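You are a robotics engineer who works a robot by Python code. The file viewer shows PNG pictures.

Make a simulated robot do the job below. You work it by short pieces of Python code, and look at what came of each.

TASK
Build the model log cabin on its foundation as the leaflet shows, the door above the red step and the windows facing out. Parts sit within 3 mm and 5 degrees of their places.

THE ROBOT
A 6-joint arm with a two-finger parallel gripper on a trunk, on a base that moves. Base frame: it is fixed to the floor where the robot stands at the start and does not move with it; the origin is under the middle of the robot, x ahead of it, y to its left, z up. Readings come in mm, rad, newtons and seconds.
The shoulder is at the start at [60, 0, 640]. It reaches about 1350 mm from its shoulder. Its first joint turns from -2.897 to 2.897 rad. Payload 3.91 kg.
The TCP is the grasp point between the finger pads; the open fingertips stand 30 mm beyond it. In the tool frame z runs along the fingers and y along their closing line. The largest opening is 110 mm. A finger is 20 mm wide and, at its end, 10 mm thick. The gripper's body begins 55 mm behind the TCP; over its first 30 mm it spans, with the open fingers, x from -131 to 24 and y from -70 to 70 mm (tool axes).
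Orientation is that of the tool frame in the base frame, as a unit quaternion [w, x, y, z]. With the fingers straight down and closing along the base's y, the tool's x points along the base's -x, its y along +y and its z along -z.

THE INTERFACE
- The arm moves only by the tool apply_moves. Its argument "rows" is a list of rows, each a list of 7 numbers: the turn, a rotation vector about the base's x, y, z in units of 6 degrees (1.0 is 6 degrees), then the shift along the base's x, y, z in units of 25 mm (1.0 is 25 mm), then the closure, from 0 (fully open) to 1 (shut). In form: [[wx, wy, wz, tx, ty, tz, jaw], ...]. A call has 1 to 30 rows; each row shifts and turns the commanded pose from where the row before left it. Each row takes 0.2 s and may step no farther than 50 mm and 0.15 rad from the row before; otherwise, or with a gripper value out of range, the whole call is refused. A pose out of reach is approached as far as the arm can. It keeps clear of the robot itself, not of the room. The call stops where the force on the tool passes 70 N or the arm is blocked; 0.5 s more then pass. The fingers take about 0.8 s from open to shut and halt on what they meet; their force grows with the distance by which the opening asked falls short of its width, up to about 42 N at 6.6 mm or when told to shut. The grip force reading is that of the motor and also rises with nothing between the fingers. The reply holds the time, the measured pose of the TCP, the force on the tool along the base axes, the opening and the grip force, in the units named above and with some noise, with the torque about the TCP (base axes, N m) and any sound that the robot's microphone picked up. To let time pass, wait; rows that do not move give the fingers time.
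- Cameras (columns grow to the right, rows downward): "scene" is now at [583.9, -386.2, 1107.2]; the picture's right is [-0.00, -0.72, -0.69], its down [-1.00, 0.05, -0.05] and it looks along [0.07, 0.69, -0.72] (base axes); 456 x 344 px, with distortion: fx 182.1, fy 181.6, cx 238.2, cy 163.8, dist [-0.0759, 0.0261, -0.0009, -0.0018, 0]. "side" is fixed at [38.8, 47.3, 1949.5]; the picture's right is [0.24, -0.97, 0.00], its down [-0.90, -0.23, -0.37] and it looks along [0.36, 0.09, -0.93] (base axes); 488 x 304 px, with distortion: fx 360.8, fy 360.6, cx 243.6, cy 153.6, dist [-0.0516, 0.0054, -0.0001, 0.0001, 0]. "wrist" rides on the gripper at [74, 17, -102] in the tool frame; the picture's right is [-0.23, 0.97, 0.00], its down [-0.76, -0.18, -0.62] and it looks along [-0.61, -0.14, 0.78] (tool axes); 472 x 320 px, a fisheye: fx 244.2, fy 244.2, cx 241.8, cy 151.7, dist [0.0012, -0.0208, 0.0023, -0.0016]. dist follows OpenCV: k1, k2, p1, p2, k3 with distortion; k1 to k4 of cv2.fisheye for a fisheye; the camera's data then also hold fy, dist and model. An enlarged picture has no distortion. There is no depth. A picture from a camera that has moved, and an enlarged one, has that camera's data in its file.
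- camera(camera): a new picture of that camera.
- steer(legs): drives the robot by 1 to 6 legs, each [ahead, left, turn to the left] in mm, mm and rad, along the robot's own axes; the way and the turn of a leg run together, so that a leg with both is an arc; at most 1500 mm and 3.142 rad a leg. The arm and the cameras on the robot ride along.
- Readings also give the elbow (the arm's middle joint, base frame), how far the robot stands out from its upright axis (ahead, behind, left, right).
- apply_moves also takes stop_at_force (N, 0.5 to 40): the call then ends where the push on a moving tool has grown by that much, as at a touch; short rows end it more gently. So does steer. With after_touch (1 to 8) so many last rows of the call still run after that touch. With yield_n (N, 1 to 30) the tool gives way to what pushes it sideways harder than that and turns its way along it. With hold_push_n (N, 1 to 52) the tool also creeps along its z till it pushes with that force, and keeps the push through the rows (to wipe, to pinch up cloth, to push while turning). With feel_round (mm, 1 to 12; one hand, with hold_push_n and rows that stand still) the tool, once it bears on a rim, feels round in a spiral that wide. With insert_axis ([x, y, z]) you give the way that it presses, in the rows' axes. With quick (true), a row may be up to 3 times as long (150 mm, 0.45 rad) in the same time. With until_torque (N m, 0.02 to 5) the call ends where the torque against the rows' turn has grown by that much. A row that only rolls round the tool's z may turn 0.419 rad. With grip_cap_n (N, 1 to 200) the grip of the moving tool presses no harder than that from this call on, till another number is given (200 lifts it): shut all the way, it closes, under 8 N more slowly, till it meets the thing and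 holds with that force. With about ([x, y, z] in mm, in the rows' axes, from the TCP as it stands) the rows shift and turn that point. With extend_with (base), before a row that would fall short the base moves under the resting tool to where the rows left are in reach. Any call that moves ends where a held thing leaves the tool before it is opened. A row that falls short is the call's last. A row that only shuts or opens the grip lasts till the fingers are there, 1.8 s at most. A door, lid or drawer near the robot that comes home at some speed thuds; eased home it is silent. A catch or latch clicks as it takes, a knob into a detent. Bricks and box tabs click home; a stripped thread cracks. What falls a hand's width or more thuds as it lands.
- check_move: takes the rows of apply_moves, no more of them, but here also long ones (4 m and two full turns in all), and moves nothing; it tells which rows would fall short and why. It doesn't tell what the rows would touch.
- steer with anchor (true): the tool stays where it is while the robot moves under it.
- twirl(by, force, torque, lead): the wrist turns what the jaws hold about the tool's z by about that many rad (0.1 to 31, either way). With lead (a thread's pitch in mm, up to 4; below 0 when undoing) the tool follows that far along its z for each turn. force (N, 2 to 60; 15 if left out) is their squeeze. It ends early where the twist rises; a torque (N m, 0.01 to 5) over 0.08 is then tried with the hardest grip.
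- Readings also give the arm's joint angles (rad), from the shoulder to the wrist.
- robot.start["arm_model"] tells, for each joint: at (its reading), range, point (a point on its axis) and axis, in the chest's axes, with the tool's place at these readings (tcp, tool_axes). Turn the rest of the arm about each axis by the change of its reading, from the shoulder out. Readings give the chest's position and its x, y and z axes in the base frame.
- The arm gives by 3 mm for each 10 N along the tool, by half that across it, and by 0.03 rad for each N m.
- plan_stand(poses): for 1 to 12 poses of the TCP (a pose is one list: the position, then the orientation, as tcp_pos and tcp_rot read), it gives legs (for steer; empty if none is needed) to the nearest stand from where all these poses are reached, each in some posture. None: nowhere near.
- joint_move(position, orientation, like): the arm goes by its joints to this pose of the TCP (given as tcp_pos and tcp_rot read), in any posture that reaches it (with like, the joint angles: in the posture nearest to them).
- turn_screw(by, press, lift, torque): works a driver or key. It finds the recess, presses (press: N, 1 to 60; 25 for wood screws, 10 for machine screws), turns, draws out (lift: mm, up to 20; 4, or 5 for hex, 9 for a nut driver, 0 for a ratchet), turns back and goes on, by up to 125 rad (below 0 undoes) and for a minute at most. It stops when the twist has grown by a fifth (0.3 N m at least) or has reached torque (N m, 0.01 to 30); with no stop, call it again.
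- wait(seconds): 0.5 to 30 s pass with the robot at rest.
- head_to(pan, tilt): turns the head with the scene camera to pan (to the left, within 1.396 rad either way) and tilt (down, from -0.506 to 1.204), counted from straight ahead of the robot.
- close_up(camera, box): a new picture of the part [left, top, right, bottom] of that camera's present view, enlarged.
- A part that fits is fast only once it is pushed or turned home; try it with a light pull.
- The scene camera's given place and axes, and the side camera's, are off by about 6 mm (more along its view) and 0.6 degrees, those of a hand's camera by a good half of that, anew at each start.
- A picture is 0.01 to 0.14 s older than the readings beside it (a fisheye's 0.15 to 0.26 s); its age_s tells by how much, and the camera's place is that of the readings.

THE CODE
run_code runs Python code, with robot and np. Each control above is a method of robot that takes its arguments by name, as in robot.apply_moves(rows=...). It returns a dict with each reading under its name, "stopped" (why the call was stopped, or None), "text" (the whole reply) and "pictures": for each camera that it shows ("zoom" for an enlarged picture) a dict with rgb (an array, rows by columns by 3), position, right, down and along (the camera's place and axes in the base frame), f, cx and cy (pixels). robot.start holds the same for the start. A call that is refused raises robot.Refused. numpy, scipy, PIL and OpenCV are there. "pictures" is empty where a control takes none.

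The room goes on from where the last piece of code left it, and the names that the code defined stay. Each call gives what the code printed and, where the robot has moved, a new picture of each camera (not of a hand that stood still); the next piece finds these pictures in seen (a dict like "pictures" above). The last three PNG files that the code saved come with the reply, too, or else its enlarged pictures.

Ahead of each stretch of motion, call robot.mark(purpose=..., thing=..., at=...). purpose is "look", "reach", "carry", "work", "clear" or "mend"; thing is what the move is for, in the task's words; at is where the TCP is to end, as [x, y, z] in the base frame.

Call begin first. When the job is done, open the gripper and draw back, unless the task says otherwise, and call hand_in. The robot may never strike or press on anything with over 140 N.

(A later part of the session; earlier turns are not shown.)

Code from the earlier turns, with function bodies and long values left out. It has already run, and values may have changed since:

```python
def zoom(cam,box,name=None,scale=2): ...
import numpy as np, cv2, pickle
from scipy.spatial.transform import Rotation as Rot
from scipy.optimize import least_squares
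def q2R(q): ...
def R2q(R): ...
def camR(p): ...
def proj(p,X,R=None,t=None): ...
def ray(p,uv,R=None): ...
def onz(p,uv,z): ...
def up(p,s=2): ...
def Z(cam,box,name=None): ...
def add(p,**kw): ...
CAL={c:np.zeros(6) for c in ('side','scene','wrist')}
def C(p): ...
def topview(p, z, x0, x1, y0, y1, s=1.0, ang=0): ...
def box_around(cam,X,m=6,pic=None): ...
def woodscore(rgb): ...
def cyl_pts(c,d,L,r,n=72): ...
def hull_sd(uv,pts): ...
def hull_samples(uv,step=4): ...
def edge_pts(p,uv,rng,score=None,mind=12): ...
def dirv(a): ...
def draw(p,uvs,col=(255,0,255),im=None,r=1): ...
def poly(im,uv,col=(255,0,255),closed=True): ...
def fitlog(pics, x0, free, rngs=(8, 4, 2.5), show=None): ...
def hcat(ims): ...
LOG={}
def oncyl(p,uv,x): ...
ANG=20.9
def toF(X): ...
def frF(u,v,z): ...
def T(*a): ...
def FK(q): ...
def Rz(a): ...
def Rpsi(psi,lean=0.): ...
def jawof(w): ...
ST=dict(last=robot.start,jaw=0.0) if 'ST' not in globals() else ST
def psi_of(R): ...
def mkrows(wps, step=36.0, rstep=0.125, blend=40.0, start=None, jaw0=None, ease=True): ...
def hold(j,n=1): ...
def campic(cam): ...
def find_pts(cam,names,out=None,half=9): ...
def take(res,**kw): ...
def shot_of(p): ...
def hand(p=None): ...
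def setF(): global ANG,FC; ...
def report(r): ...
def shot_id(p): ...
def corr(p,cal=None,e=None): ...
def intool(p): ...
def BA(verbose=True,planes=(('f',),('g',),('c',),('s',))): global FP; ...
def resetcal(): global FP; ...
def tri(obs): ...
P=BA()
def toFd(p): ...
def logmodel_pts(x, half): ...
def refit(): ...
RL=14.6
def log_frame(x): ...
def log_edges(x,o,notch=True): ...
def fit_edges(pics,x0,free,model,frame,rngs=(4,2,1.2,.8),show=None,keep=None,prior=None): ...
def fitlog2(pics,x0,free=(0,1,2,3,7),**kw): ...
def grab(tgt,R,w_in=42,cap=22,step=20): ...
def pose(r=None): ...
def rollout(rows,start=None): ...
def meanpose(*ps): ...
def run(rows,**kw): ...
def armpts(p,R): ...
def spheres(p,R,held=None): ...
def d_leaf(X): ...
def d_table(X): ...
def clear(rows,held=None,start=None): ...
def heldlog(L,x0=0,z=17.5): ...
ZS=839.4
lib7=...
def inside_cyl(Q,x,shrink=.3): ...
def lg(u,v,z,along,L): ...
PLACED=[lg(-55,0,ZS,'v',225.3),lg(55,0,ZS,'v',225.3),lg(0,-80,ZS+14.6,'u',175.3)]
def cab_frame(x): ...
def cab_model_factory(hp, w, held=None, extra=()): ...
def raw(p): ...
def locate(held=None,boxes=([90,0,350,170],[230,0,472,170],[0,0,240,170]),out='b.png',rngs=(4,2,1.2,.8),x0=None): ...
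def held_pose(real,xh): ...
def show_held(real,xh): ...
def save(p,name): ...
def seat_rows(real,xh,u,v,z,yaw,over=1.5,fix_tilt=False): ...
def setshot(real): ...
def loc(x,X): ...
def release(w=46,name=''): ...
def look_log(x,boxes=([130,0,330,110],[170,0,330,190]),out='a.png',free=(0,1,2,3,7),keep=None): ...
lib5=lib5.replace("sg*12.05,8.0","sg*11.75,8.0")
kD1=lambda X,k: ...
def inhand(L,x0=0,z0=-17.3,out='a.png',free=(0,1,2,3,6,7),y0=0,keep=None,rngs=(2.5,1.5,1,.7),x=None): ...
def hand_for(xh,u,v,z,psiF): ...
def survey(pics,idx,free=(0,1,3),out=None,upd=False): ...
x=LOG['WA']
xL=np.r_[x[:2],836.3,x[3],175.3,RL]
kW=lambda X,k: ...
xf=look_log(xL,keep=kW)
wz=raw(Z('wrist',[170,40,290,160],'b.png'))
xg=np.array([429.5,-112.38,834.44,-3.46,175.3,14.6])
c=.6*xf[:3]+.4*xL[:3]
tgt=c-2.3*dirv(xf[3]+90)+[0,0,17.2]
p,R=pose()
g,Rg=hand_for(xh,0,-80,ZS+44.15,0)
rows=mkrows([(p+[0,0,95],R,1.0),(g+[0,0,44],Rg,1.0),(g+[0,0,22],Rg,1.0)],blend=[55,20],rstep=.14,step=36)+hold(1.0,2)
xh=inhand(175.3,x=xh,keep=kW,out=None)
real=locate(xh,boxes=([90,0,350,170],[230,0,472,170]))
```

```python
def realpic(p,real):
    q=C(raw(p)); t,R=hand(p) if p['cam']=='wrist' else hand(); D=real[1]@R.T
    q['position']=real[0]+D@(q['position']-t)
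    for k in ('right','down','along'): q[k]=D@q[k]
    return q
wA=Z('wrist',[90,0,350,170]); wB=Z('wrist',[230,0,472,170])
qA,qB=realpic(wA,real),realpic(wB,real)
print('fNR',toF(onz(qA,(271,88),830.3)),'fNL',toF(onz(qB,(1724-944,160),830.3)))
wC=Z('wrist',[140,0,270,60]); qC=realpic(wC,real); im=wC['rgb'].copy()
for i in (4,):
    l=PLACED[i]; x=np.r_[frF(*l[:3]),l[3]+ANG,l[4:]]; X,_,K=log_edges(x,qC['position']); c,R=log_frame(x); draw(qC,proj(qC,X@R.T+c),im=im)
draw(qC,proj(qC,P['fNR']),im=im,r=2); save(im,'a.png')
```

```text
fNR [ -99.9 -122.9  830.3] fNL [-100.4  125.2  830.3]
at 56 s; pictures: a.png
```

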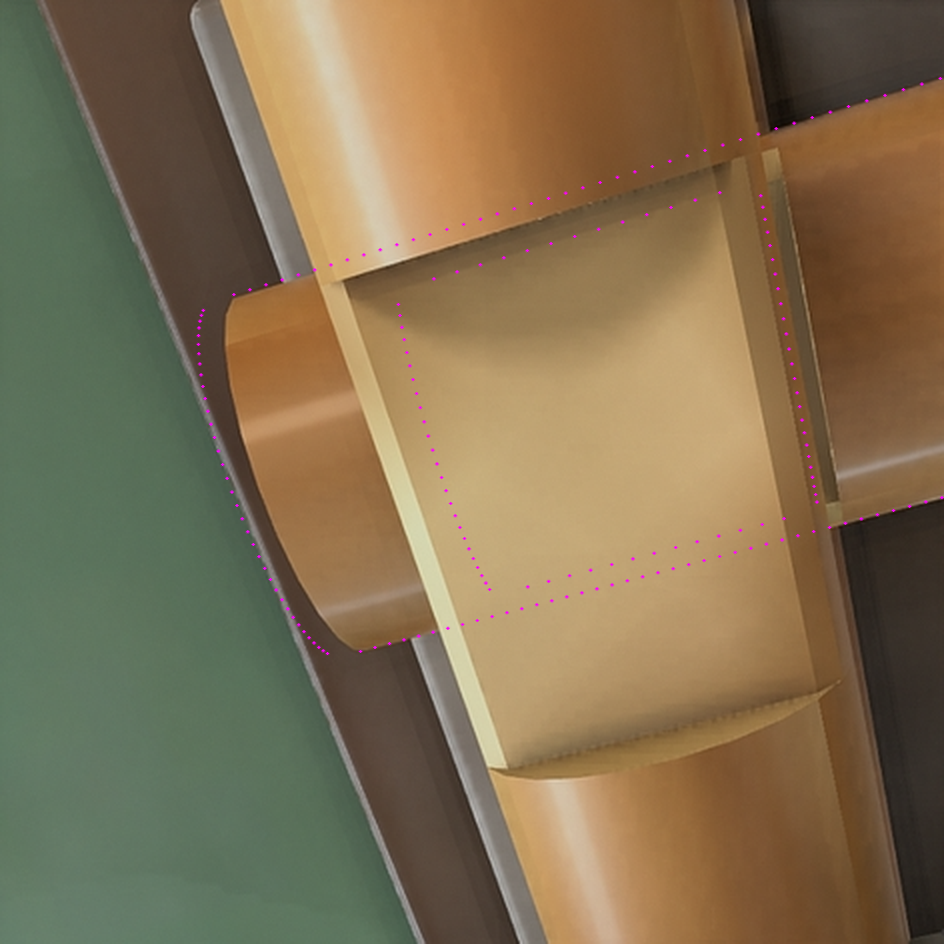

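```python
lib5=lib5.replace("g=np.linalg.norm(v[4:]-v[:-4],axis=1); j=np.argmax(g)",
"""g=np.linalg.norm(v[4:]-v[:-4],axis=1)
                if kd[i]<=3:
                    wv=(v[:,0]-v[:,2]); wv=np.maximum(wv[np.minimum(np.arange(len(g))+7,len(wv)-1)],wv[np.maximum(np.arange(len(g))-3,0)]); g=g*np.clip((wv-45)/25,0,1)
                j=np.argmax(g)""")
exec(lib5)
lib7=lib7.replace("inside_cyl(Qh,held,-2.5)","inside_cyl(Qh,held,-0.7)"); _PL=PLACED; exec(lib7); PLACED=_PL
def checkscrews(real,boxes,out='c.png'):
    ims=[]
    for b in boxes:
        q=realpic(Z('wrist',b),real)
        for n in ('fNR','fNL','fFR','fFL'):
            f=toF(P[n]); X=frF(f[0]*.9965,f[1]*.9965,830.3); u=proj(q,X)[0]
            if 30<u[0]<914 and 30<u[1]<914 and (X-q['position'])@q['along']>0:
                x0,y0=int(u[0])-30,int(u[1])-30; im=cv2.resize(q['rgb'][y0:y0+60,x0:x0+60],None,fx=4,fy=4,interpolation=cv2.INTER_CUBIC)
                cv2.drawMarker(im,(int((u[0]-x0+.5)*4),int((u[1]-y0+.5)*4)),(255,0,255),cv2.MARKER_CROSS,12,1); cv2.putText(im,n+' %.2f mm/10px'%(2.5*((X-q['position'])@q['along'])/q['f']),(3,14),0,.5,(255,255,0)); ims.append(im)
    if ims: save(hcat(ims),out)
BX=([90,0,350,170],[230,0,472,170])
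real=locate(xh,boxes=BX,rngs=(5,4,3,2,1.2,.8)); show_held(real,xh); checkscrews(real,BX)
```

```text
cabin [-0.67, -0.85, 0.05, 0.03, 0.17, -0.02] {0: (418, 0.06), 1: (125, 0.16), 2: (99, 0.06), 4: (26, 0.23)}
hand in F [2.43, -81.66, 922.97] psi 0.01 z [    2.     2. -1000.]  cmd in F [0.35, -82.06, 922.9] psi 0.00 [   -0.    -0. -1000.]
held log in F [2.13, -79.57, 905.65] yaw,pitch,roll [0.12, 0.48, 1.17]
at 56 s; pictures: b.png, c.png
```

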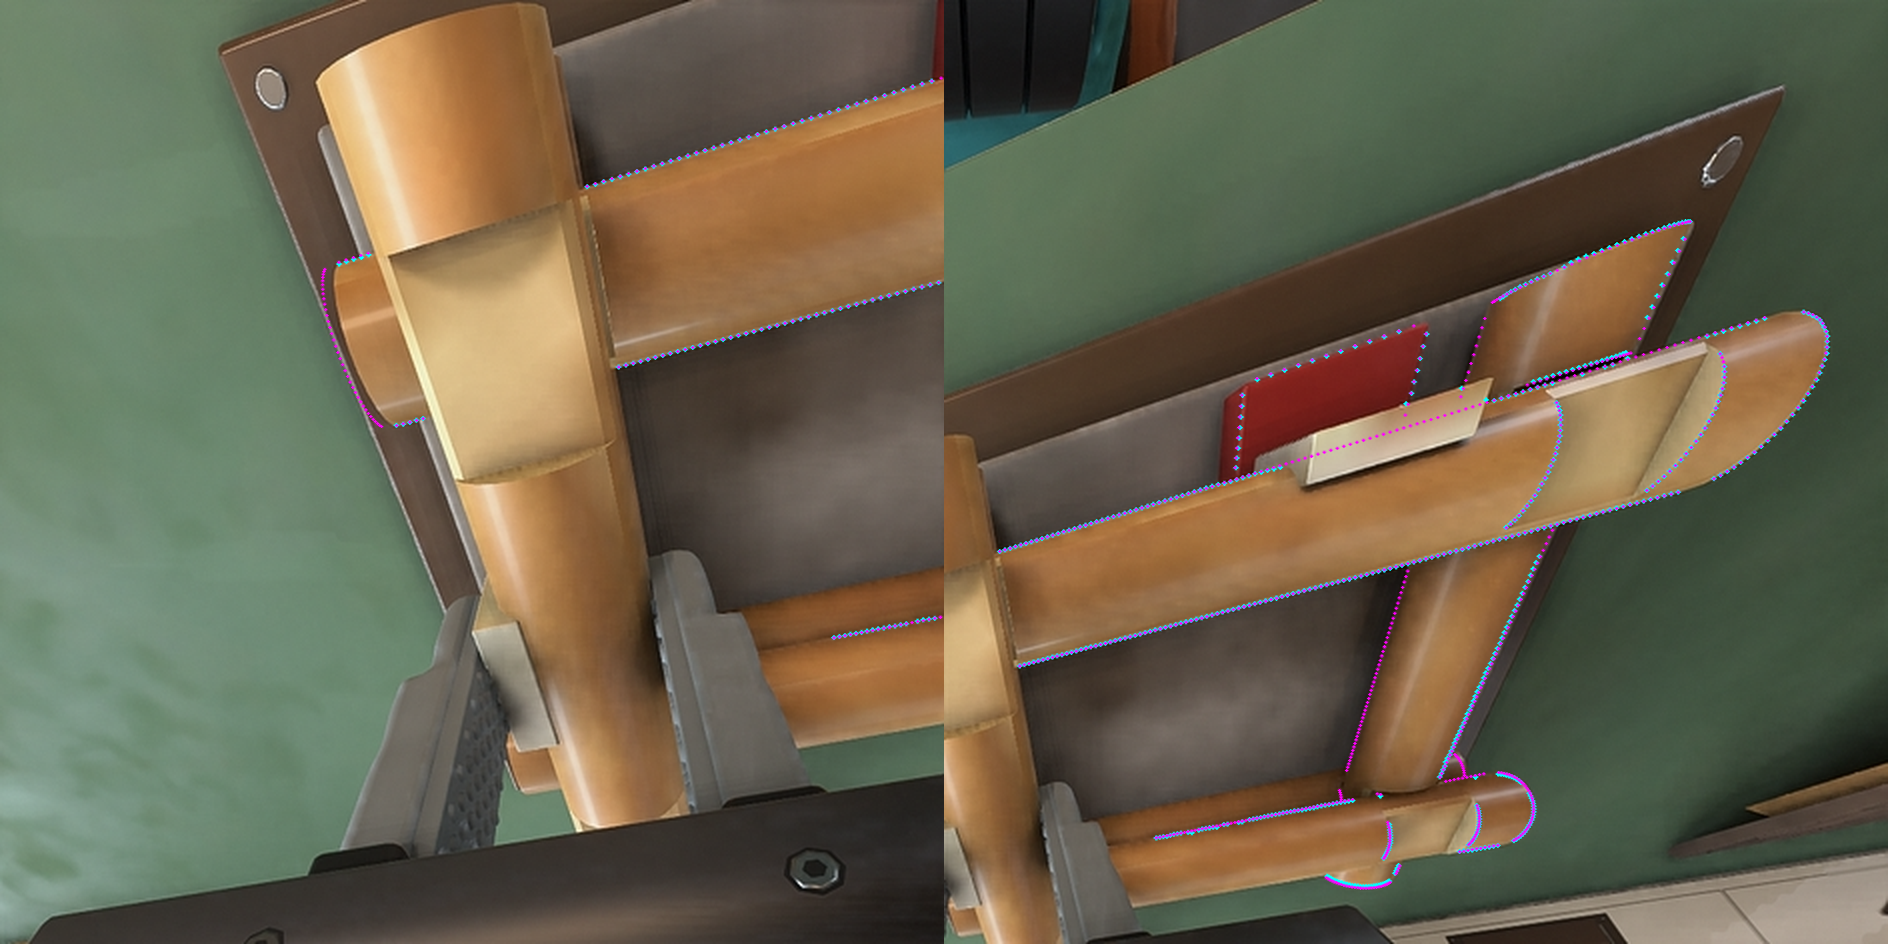

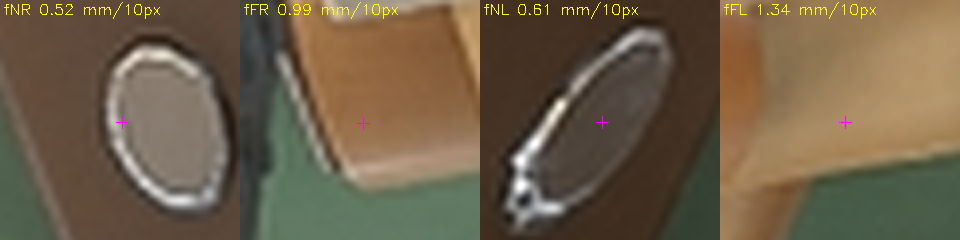

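```python
FPT={n:toF(P[n])*[.9965,.9965,1] for n in P if n[0] in 'fs'}
def pnp(obs,tilt=.15,real0=None):
    hp=hand(); r0=hp if real0 is None else real0
    def mk(x): return r0[0]+x[3:],Rot.from_rotvec(np.radians(x[:3])).as_matrix()@r0[1]
    cs=[(C(raw(p)),uv,frF(*(FPT[n] if isinstance(n,str) else n))) for p,uv,n in obs]
    def res(x):
        t,R=mk(x); D=R@hp[1].T; r=[]
        for q,uv,X in cs:
            Rc=D@camR(q); tc=t+D@(q['position']-hp[0]); z=(X-tc)@Rc[:,2]
            r+=list((proj(q,X,Rc,tc)[0]-uv)/q['f']*z*z/np.linalg.norm(X-tc)/.2)
        return np.r_[r,x[:2]/tilt,x[2]/.3,x[3:]/3]
    s=least_squares(res,np.zeros(6)); real=mk(s.x); RF=Rz(-ANG)@real[1]
    print('pnp hand in F',toF(real[0]).round(2).tolist(),'psi %.2f'%psi_of(RF),(RF[:,2]*1000).round(0),'res mm',(s.fun[:2*len(obs)]*.2).round(2).tolist()); return real
real2=pnp([(wA,(271,88),'fNR'),(wB,(1724-944,160),'fNL'),(wB,(1244-944,385),'sNR'),(wB,(1429-944,325),'sNL')])
show_held(real2,xh)
def asreal(p,real):
    q=realpic(p,real); q['cam']='fixed'; q['rel']=True; return q
CAL['fixed']=np.zeros(6)
survey([asreal(wA,real2),asreal(wB,real2)],[3,4,5],free=(0,1,2,3),out='a.png')
```

```text
pnp hand in F [2.39, -83.18, 924.85] psi -0.07 [   -0.    -0. -1000.] res mm [-0.07, 0.05, -0.05, 0.12, 0.15, 0.01, -0.04, -0.16]
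held log in F [2.06, -81.13, 907.53] yaw,pitch,roll [0.04, 0.63, 1.05]
3 at [-0.25, 79.31, 854.22] off [-0.25, -0.69, 0.12] yaw -0.22 pitch 0.00 {0: (61, 0.08), 1: (60, 0.09), 2: (23, 0.08)}
4 at [-54.4, -0.52, 869.29] off [0.1, 0.08, 0.39] yaw -0.08 pitch 0.00 {0: (285, 0.11), 1: (69, 0.04), 2: (85, 0.27)}
5 at [56.03, 0.1, 868.18] off [1.53, 0.8, -0.67] yaw -0.29 pitch 0.00 {0: (191, 0.08), 1: (42, 0.17), 2: (80, 0.19)}
at 56 s; pictures: a.png
```

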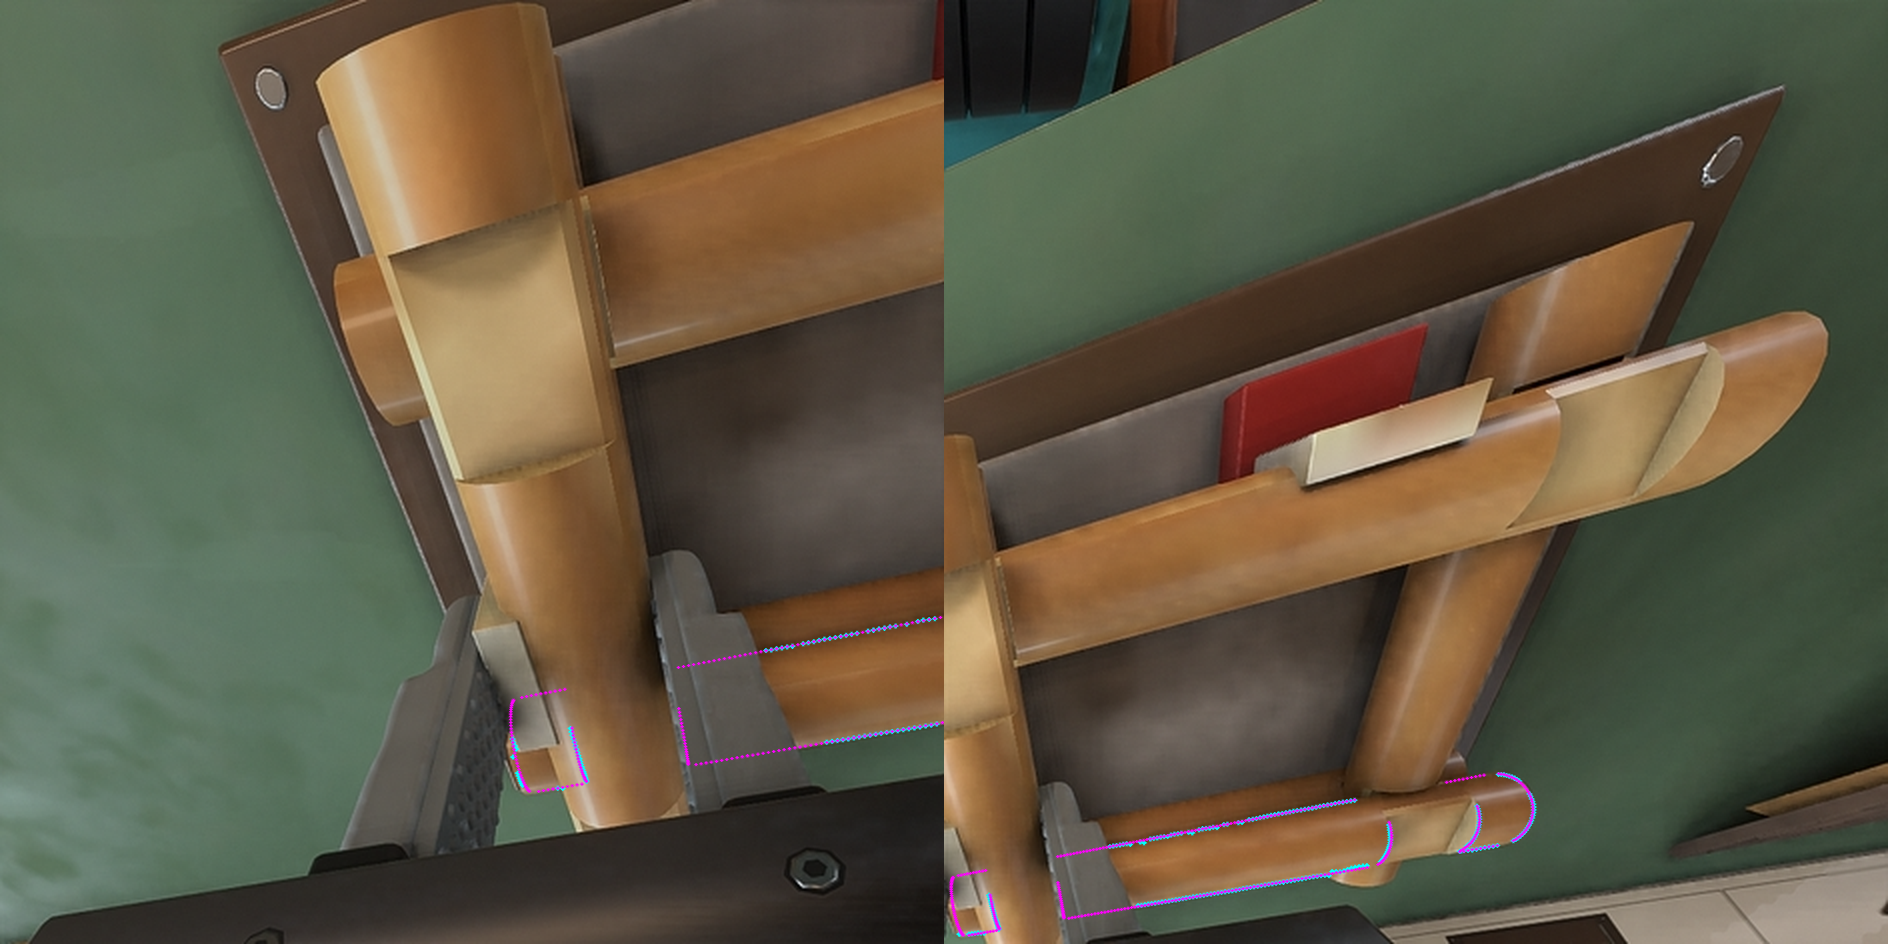

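```python
PLACED[3][:3]=(-.2,79.6,854.15); PLACED[4][:3]=(-54.5,-.5,869.0); PLACED[5][:3]=(55.1,-.4,868.9)
def seat_rows(real,xh,u,v,z,yaw,over=2.,gain=.75):
    c,R=held_pose(real,xh); e=Rot.from_matrix(Rz(-ANG)@R).as_euler('ZYX',degrees=True)
    dy=(yaw-e[0]+90)%180-90; dR=Rz(dy*gain)
    p,Rc=pose(); newc=frF(u,v,z); dp=newc-dR@(c-real[0])-real[0]
    dp[:2]+=(1-gain)*(real[0]-p)[:2]
    print('correction',dp.round(2).tolist(),round(dy,2))
    a=p+np.r_[dp[:2],-4.]; b=p+dp-[0,0,over]
    return mkrows([(a,dR@Rc,1.0),(b,dR@Rc,1.0)],step=5,blend=2,ease=False)
rows=seat_rows(real2,xh,0.2,-80.2,ZS+44.15,0)
r=run(rows+hold(1.0,2),stop_at_force=6)
xh2=inhand(175.3,x=xh,keep=kW,out=None)
def crops(names,real=None,out='c.png'):
    # close crops of foundation points; returns handles for clicking
    global CR
    real=pose() if real is None else real; CR={}; ims=[]; base=campic('wrist'); qb=realpic(base,real)
    for n in names:
        X=frF(*FPT[n]); u=proj(qb,X)[0]
        if u[1]>200 or u[1]<-75 or not -20<u[0]<492: continue
        s=40 if u[1]>-25 else 1.15*(-u[1])+14
        cx=np.clip(u[0],s,472-s); b=[cx-s,max(u[1]-s,0),cx+s,max(u[1]+s,0) if u[1]>s else max(2*u[1],2)]
        p=Z('wrist',b); q=realpic(p,real); u=proj(q,X)[0]; z=(X-q['position'])@q['along']; h=int(9*q['f']/z)
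        if not(0<u[0]<944 and 0<u[1]<944): continue
        x0,y0=int(u[0])-h,int(u[1])-h; im=np.pad(p['rgb'],((400,400),(400,400),(0,0)))[y0+400:y0+400+2*h,x0+400:x0+400+2*h]
        im=cv2.resize(im,(240,240),interpolation=cv2.INTER_CUBIC); cv2.drawMarker(im,(120,120),(255,0,255),cv2.MARKER_CROSS,12,1); cv2.putText(im,n,(3,14),0,.5,(255,255,0))
        CR[n]=(p,x0,y0,h,len(ims)); ims.append(im)
    save(hcat(ims),out)
def clicks(**kw):
    o=[]
    for n,(a,b) in kw.items():
        p,x0,y0,h,i=CR[n]; k=2*h/240; o.append((p,np.array([x0+(a-240*i+.5)*k-.5,y0+(b+.5)*k-.5]),n))
    return o
crops(['fNR','fNL','fFR','fFL','sNR','sNL'])
wA=Z('wrist',[90,0,350,170],'a.png')
```

```text
correction [-1.49, 0.13, -23.98] -0.04
t 57.8 tcp [365.8  55.2 901.4] read [366.1, 56.0, 898.9] F [ -0.5 -82.1 901.4] psi 20.81 z-axis [    1.     4. -1000.] 
   w 32.2 gf 20.3 f [0.3, 0.2, 0.0] tq [0.01, -0.07, 0.01] stop stopped in row 7: the force on the tool changed by as much as was asked; the commanded pose now lies on the row's line, as far along as the tool got q [-0.18, -0.48, 0.0, 2.28, 0.0, 1.34, -0.19]
  > stopped in row 7: the force on the tool changed by as much as was asked; the commanded pose now lies on the row's line, as far along as the tool got
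   cmd [365.9  55.6 900.1] F [ -0.2 -81.8 900.1]
in hand [-0.31, 2.01, -17.39, 0.11, 175.3, 14.6, -0.47, 0.72] {0: (108, 0.04), 1: (22, 0.13), 2: (93, 0.02), 3: (54, 0.13)}
at 58 s; pictures: scene, wrist, side, c.png, a.png
```

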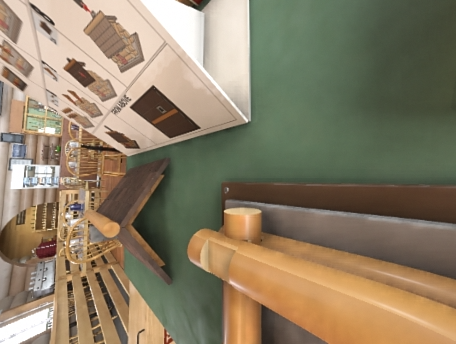

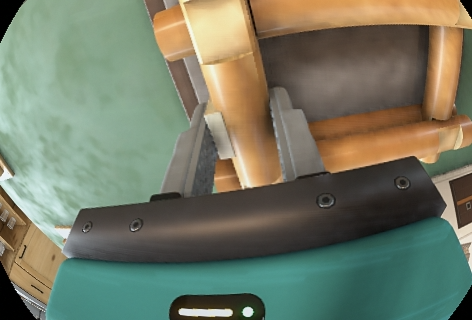

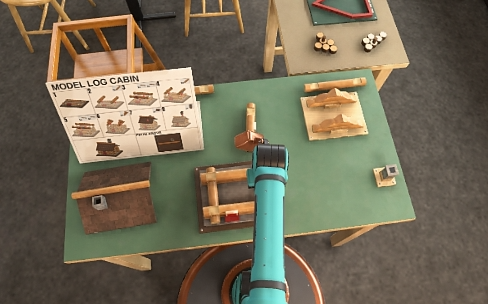

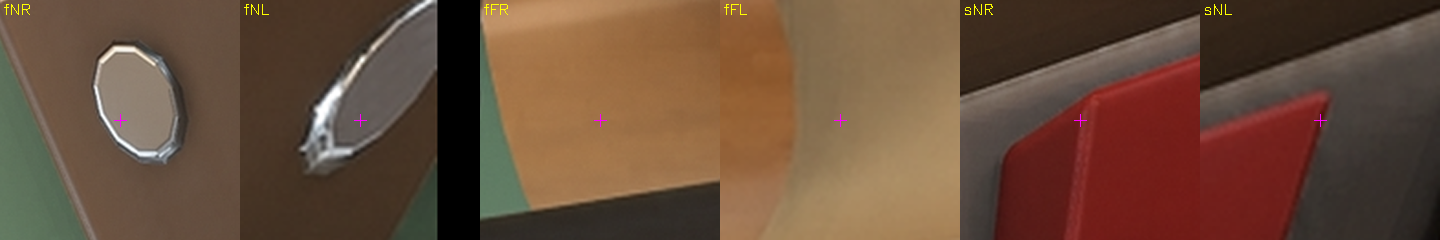

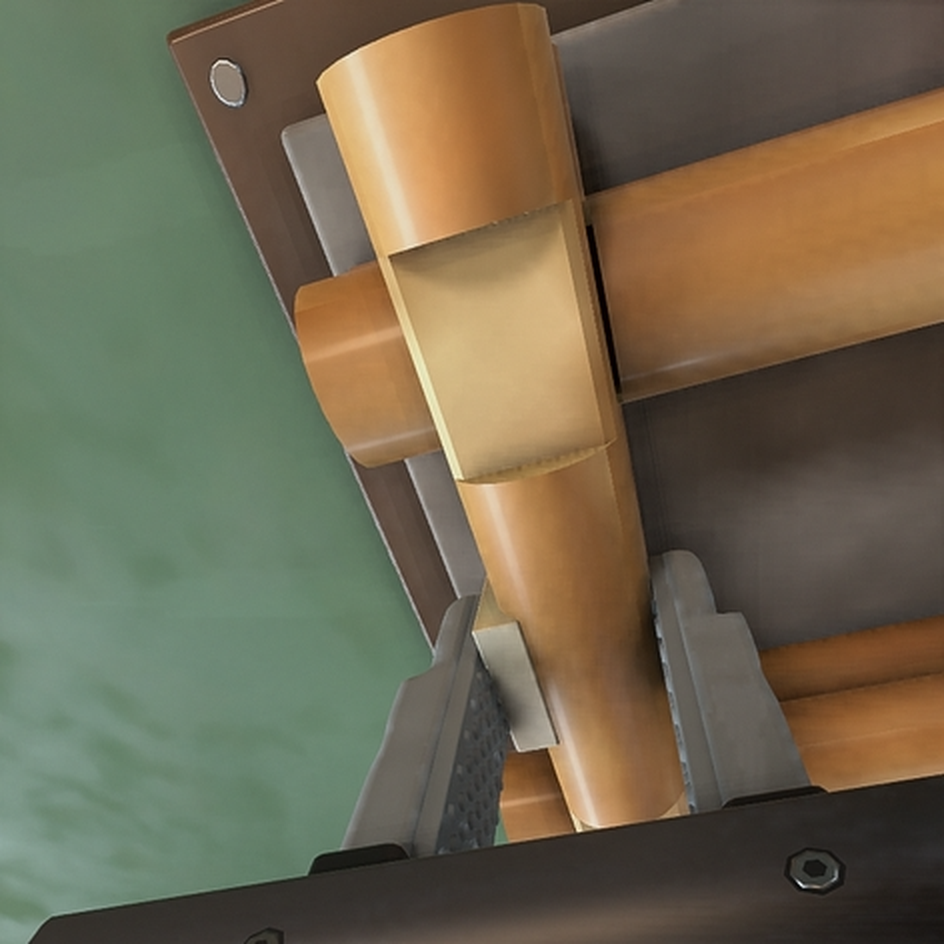

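```python
real=pnp(clicks(fNR=(134,100),fNL=(391,76),sNR=(1095,95),sNL=(1328,93))); show_held(real,xh2)
```

```text
pnp hand in F [0.69, -83.07, 901.6] psi -0.09 [    3.     2. -1000.] res mm [-0.01, 0.03, -0.11, 0.11, -0.14, -0.04, 0.26, -0.06]
held log in F [0.43, -81.03, 884.21] yaw,pitch,roll [0.02, 0.31, 0.83]
at 58 s; pictures: none, as the robot has not moved
```

```python
PLACED.append(lg(.3,-80.8,884.0,'u',175.3))
ST['cmd']=(frF(0.1,-82.3,901.0),ST['cmd'][1])
p,R=pose(); x=LOG['WB']; xL=np.r_[x[:2],836.3,x[3],175.3,RL]; g=xL[:3]-2.0*dirv(xL[3]+90)
rows=mkrows([(p+[0,0,50],R,jawof(50)),(np.r_[g[:2],935],Rpsi(xL[3]),jawof(56)),(np.r_[g[:2],890],Rpsi(xL[3]),jawof(56))],blend=[22,30],jaw0=jawof(50),step=40)+hold(jawof(56),2)
clear(rows)
release(50,'right window log')
robot.mark(purpose='reach',thing='left window log',at=np.r_[g[:2],853.5].tolist())
r=run(rows)
xf=look_log(xL,keep=kW)
```

```text
rows 12 clear: {}
every row is in reach
t 58.4 tcp [366.6  55.2 900.7] read [367.2, 55.0, 899.9] F [  0.3 -82.4 900.7] psi 20.69 z-axis [   -1.     2. -1000.] 
   w 50.0 gf 0.0 f [-0.2, 0.7, -1.1] tq [0.0, 0.03, 0.0] stop None q [-0.18, -0.48, 0.0, 2.28, 0.0, 1.34, -0.19]
  > mean force: [0.09, -0.17, 0.06]
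   cmd [366.4  55.2 901. ] F [  0.1 -82.3 901. ]
t 60.8 tcp [577.4 146.7 890.3] read [576.7, 146.2, 889.7] F [229.8 -71.5 890.3] psi 11.93 z-axis [   -4.    -3. -1000.] 
   w 56.3 gf 0.1 f [-0.1, 0.0, 0.5] tq [-0.01, -0.02, -0.02] stop None q [-0.28, -0.07, 0.0, 1.98, 0.0, 1.24, 0.07]
  > mean force: [0.37, 0.09, -0.72]
   cmd [577.4 145.9 890. ] F [229.5 -72.2 890. ]
log [576.37, 148.98, 833.69, 12.24, 175.3, 14.6, 0.0, -0.95] {0: (184, 0.04), 1: (17, 0.29), 2: (116, 0.06), 3: (86, 0.09)} 
 in cmd frame [576.4 148.2 833.4] vs map [-0.6  0.3 -2.9]
at 61 s; pictures: scene, wrist, side, a.png
```

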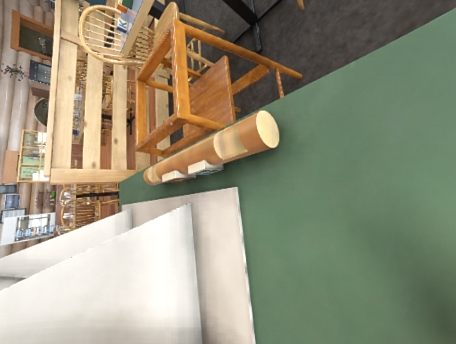

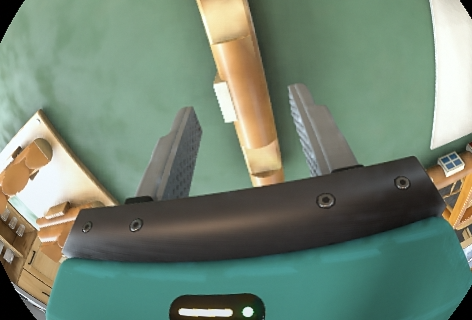

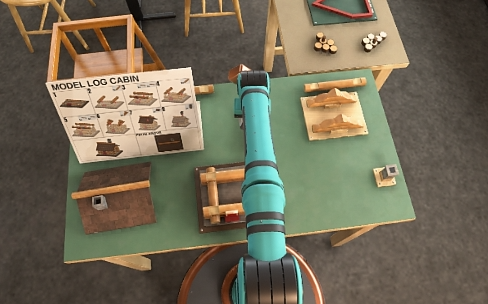

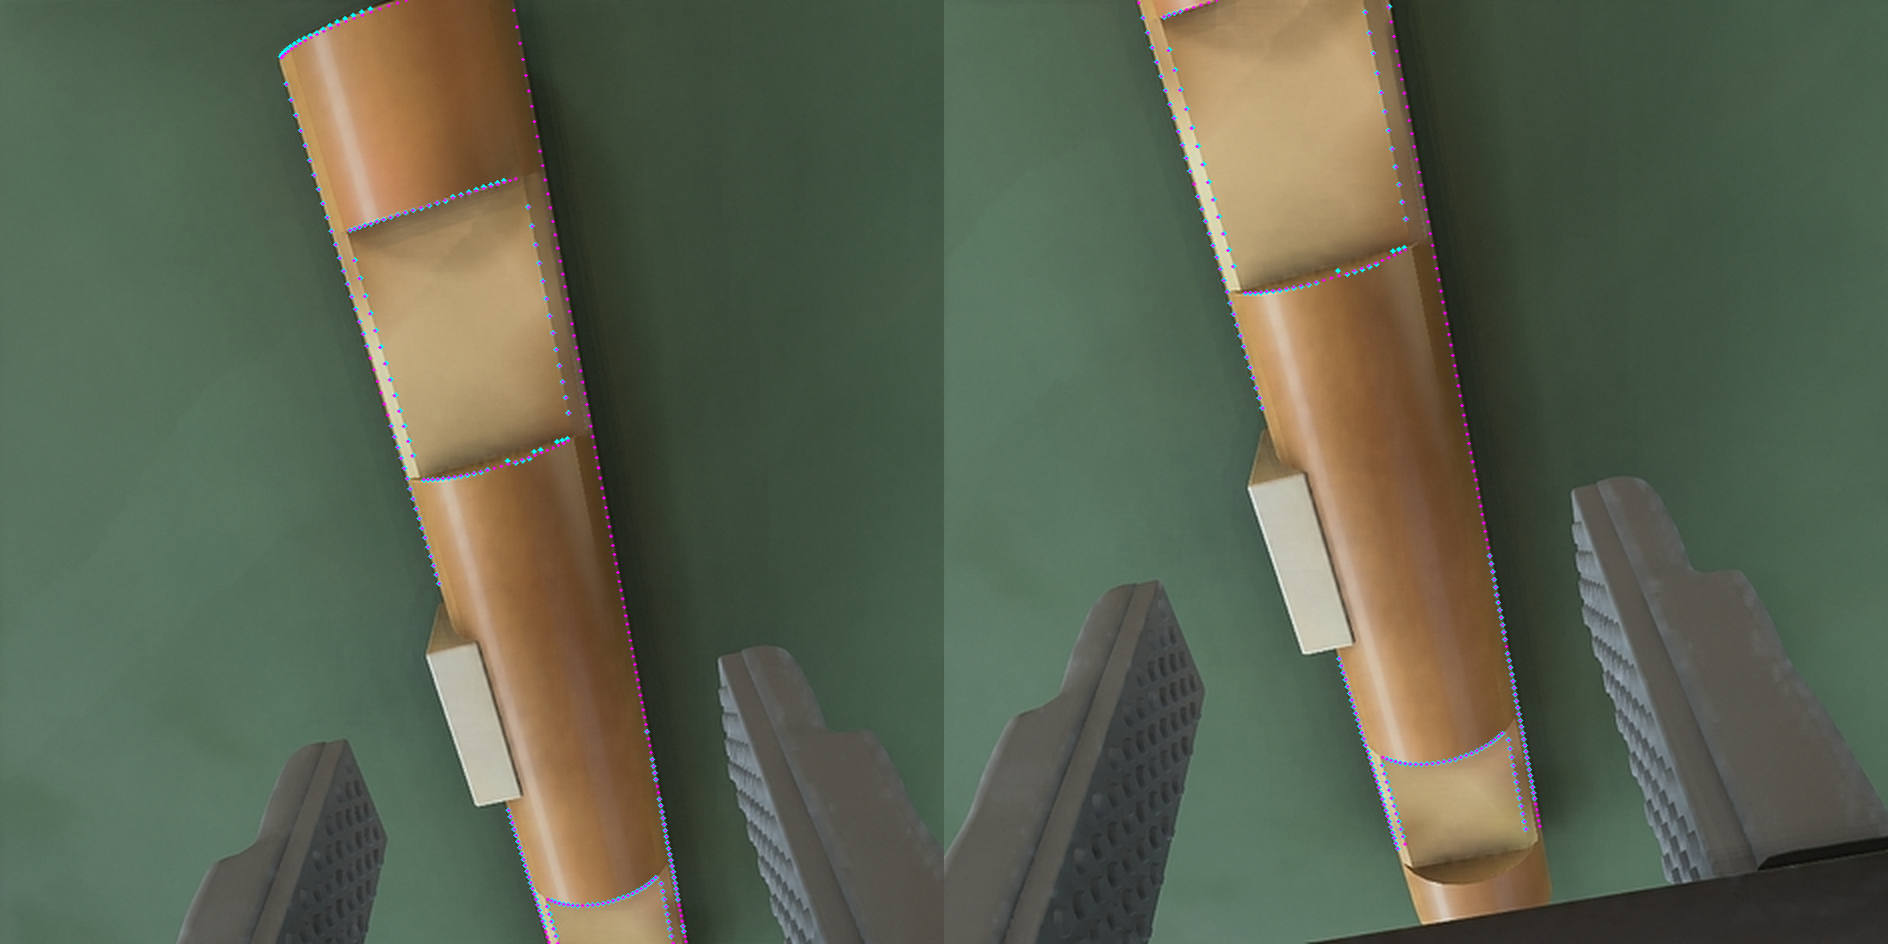

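```python
WOOD=[False]
lib5=lib5.replace("if kd[i]<=3:","if kd[i]<=3 and WOOD[0]:"); exec(lib5)
xf=look_log(xL,keep=kW,out=None)
hp=hand(); realH=(hp[0]+(xL[:3]-(xf[:3]-pose()[0]+hp[0])),hp[1])
dA=asreal(Z('scene',[130,95,295,200],'b.png'),realH); dB=asreal(Z('scene',[0,170,280,344],'c.png'),realH)
c=.65*xf[:3]+.35*xL[:3]
tgt=c-2.0*dirv(xf[3]+90)+[0,0,17.4]
r=grab(tgt,Rpsi(xf[3]),w_in=47)
xh=inhand(175.3,y0=2.1,keep=kW)
```

```text
log [576.2, 149.11, 834.0, 12.25, 175.3, 14.6, 0.0, 0.09] {0: (323, 0.05), 1: (17, 0.1), 2: (117, 0.16), 3: (85, 0.09)} 
 in cmd frame [576.2 148.3 833.7] vs map [-0.8  0.5 -2.6]
t 63.5 tcp [576.5 147.  852.1] read [575.9, 147.5, 851.7] F [229.1 -70.9 852.1] psi 12.03 z-axis [   -3.    -4. -1000.] 
   w 32.6 gf 19.1 f [0.1, -0.2, -0.1] tq [0.02, 0.01, 0.02] stop None q [-0.28, -0.05, 0.0, 2.03, -0.0, 1.16, 0.07]
  > mean force: [0.06, 0.1, 0.15]
   cmd [576.9 146.2 852. ] F [229.2 -71.7 852. ]
in hand [-0.48, 2.11, -16.36, 0.25, 175.3, 14.6, -0.2, 0.43] {0: (149, 0.02), 1: (22, 0.1), 2: (89, 0.04), 3: (53, 0.16)}
at 64 s; pictures: scene, wrist, side, b.png, c.png, a.png
```

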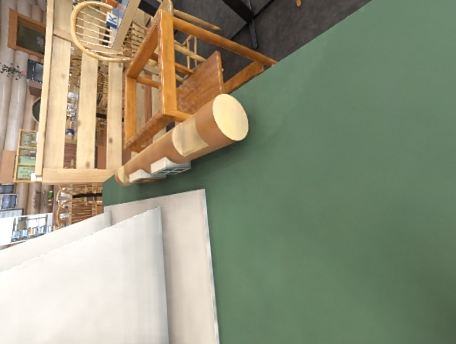

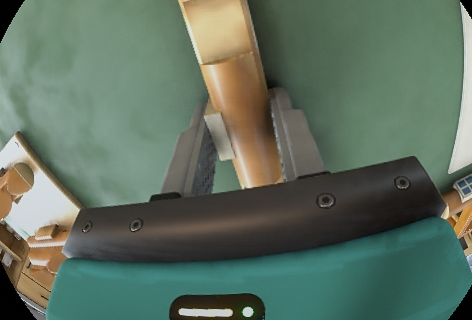

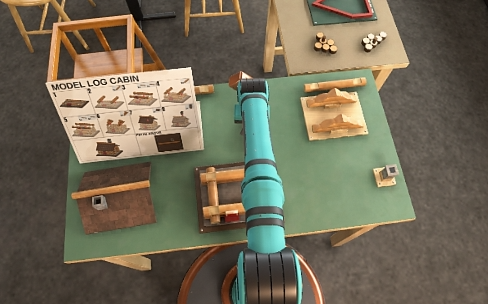

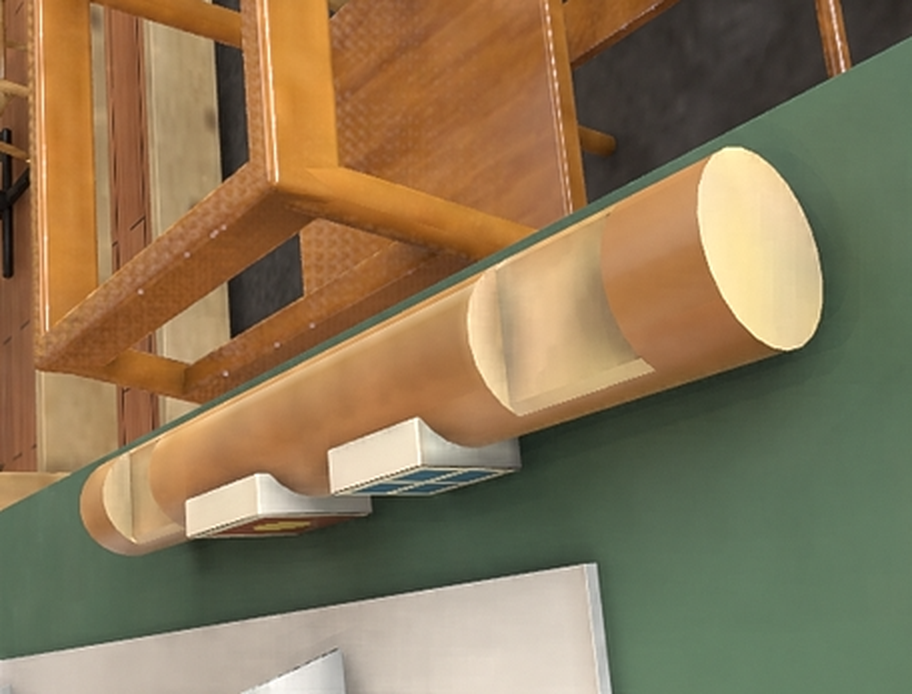

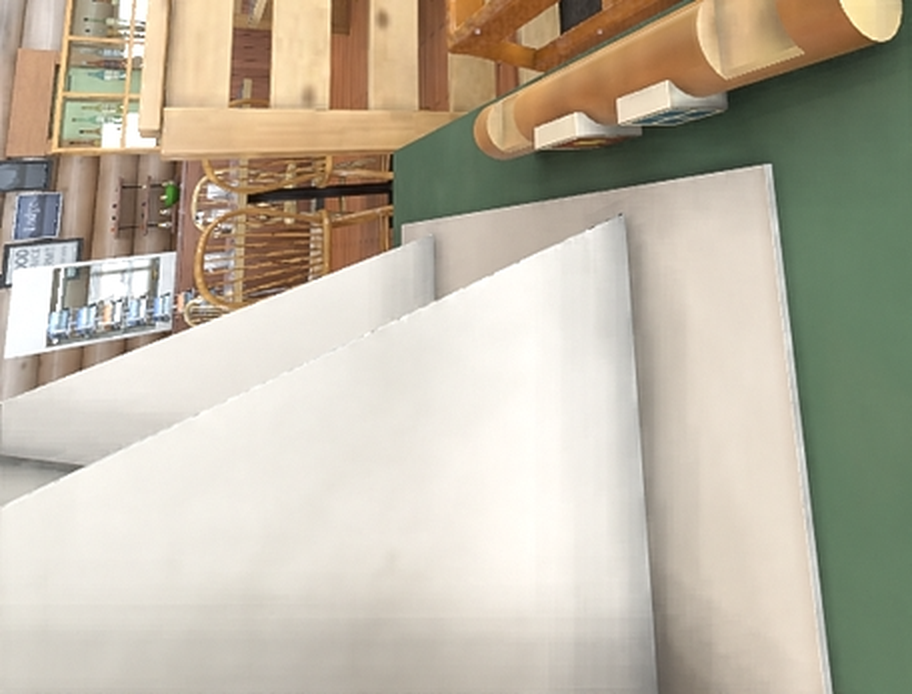

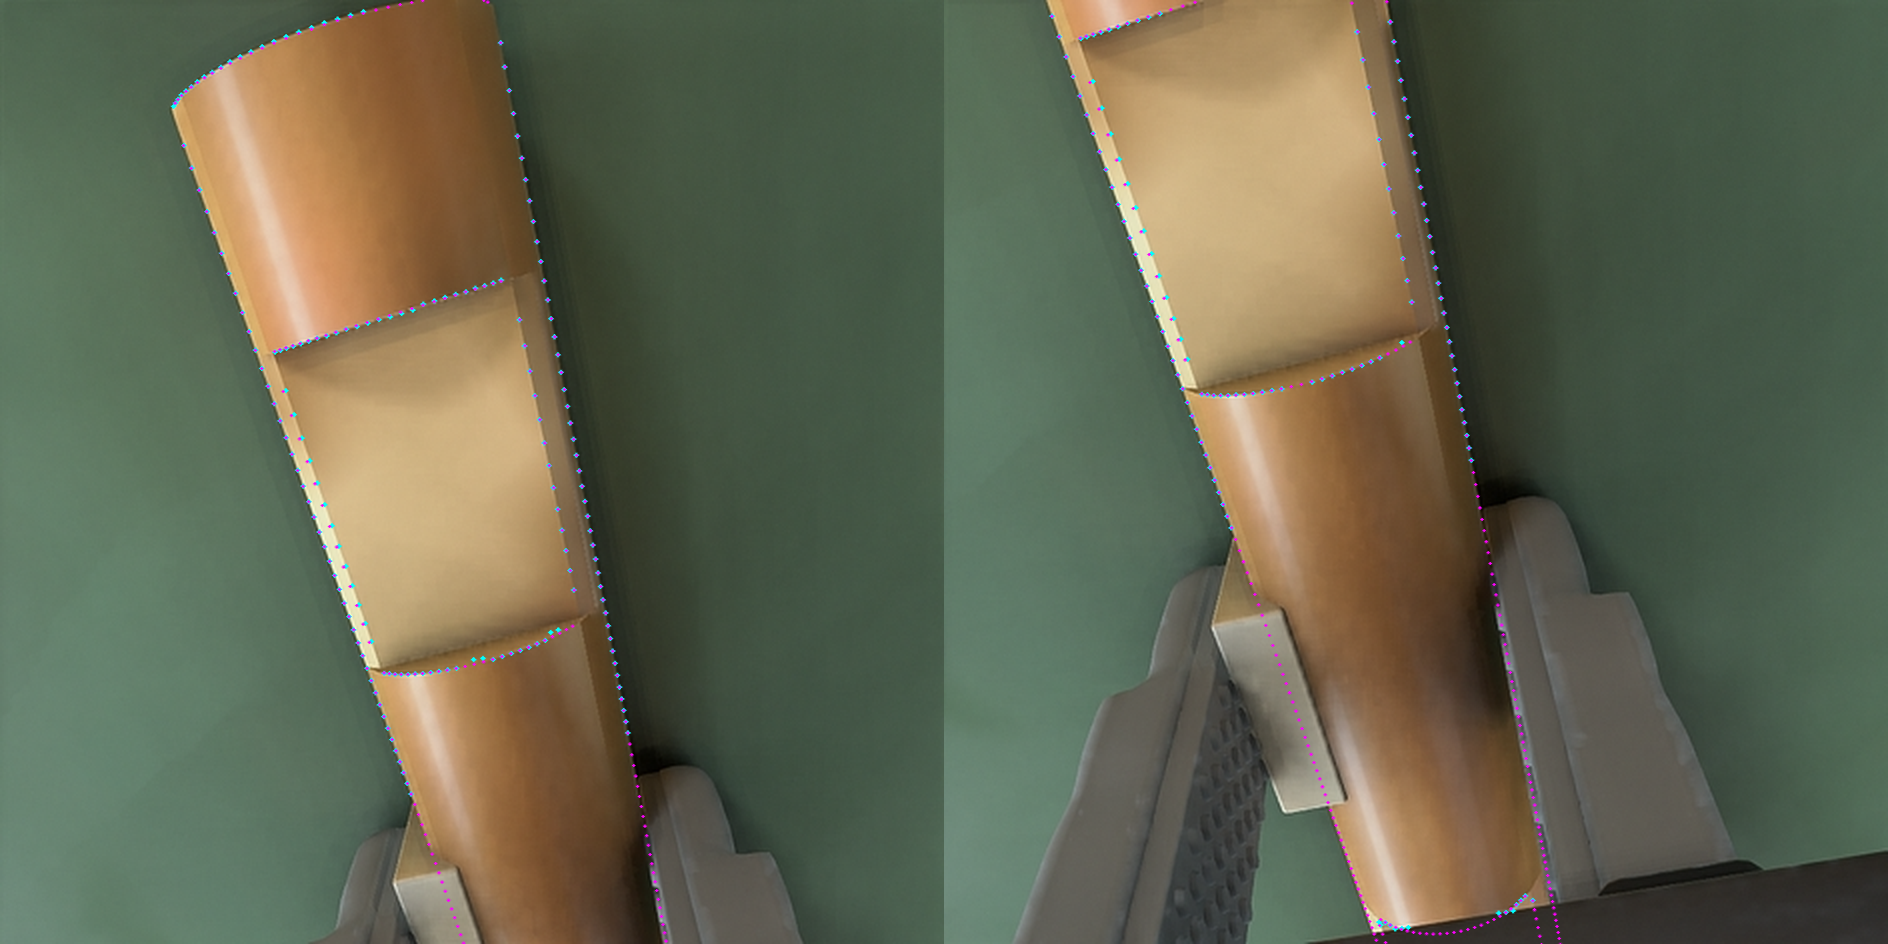

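```python
p,R=pose(); g,Rg=hand_for(xh,0.2,79.6,884.0,180); tot=np.radians((ANG+180-psi_of(R))%360); print(np.degrees(tot))
rv=lambda f:[0,0,tot*f]
rows=mkrows([(p+[0,0,45],rv(0),1.0),(frF(150,-85,955),rv(.2),1.0),(frF(20,-30,955),rv(.55),1.0),(g+[0,0,42],rv(1),1.0),(g+[0,0,22],rv(1),1.0)],blend=[20,40,60,12],rstep=.142,step=40)
clear(rows,heldlog(175))
for i,(a,b) in enumerate(rollout(rows)): print(i,toF(a),round(psi_of(b)%360-ANG))
```

```text
188.4907013328367
rows 27 clear: {}
every row is in reach
0 [229.2 -71.7 871.1] -8
1 [219.3 -73.4 903.3] -4
2 [203.  -76.1 916.2] 4
3 [186.7 -78.8 928.1] 12
4 [170.5 -80.9 939.1] 19
5 [154.6 -80.5 947. ] 27
6 [138.9 -77.9 952. ] 35
7 [123.4 -73.4 954.5] 43
8 [108.  -67.2 955. ] 51
9 [ 92.7 -60.8 955. ] 58
10 [ 77.4 -54.3 955. ] 66
11 [ 63.1 -47.6 954.9] 74
12 [ 51.2 -40.2 954.6] 82
13 [ 41.2 -32.2 954.2] 89
14 [ 32.9 -23.8 953.6] 97
15 [ 26.1 -15.  952.8] 105
16 [ 20.5  -5.8 952. ] 113
17 [ 16.1   3.8 951.1] 120
18 [ 12.8  13.5 950. ] 128
19 [ 10.3  23.6 948.9] 136
20 [  8.4  33.8 947.8] 144
21 [  6.6  44.  946.6] 151
22 [  4.7  54.2 945.5] 159
23 [  2.8  64.5 944.3] 167
24 [  1.   74.7 942.6] 175
25 [ -0.3  81.6 933.8] 180
26 [ -0.3  81.7 922.4] 180
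at 64 s; pictures: scene, wrist, side
```

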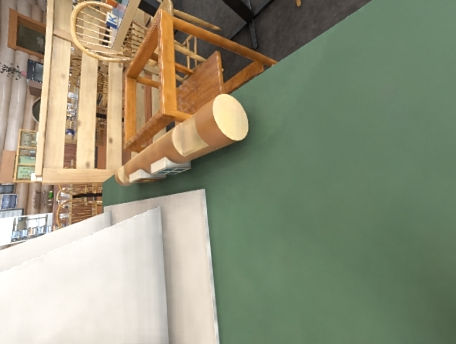

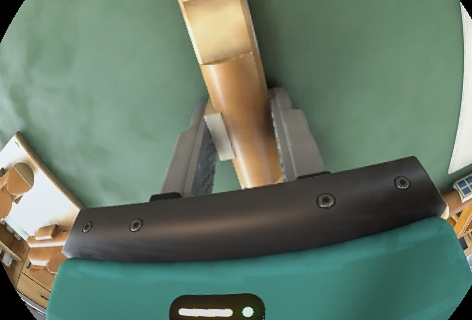

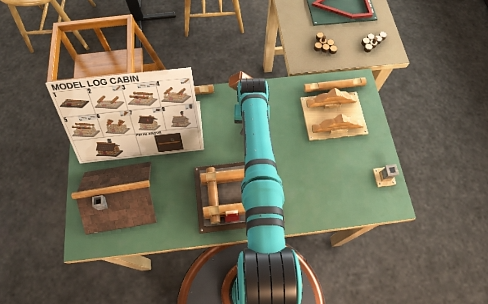

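```python
rows=mkrows([(p+[0,0,65],rv(0),1.0),(frF(145,-90,957),rv(.18),1.0),(frF(20,-30,955),rv(.55),1.0),(g+[0,0,42],rv(1),1.0),(g+[0,0,22],rv(1),1.0)],blend=[25,40,60,12],rstep=.142,step=40)+hold(1.0,2)
clear(rows,heldlog(175)); assert len(rows)<=30
robot.mark(purpose='carry',thing='left window log',at=g.tolist())
r=run(rows)
xh=inhand(175.3,x=xh,keep=kW,out=None)
crops(['fNR','fNL','fFR','fFL','sNR','sNL','sFR','sFL'])
wA=Z('wrist',[90,0,350,170],'a.png')
```

```text
rows 29 clear: {}
every row is in reach
t 69.4 tcp [306.1 208.8 923.1] read [306.6, 208.7, 923.1] F [ -1.9  82.6 923.1] psi -159.39 z-axis [   -5.     4. -1000.] 
   w 32.6 gf 19.2 f [-0.2, 0.0, -1.2] tq [-0.04, -0.01, 0.03] stop None q [-0.7, -0.46, 0.0, 2.23, 0.0, 1.37, -2.8]
  > mean force: [0.23, -0.06, -0.99]
   cmd [308.  208.5 922.4] F [ -0.3  81.7 922.4]
in hand [-0.48, 2.17, -16.31, 0.24, 175.3, 14.6, -0.25, 0.87] {0: (149, 0.05), 1: (21, 0.07), 2: (94, 0.03), 3: (51, 0.04)}
at 69 s; pictures: scene, wrist, side, c.png, a.png
```

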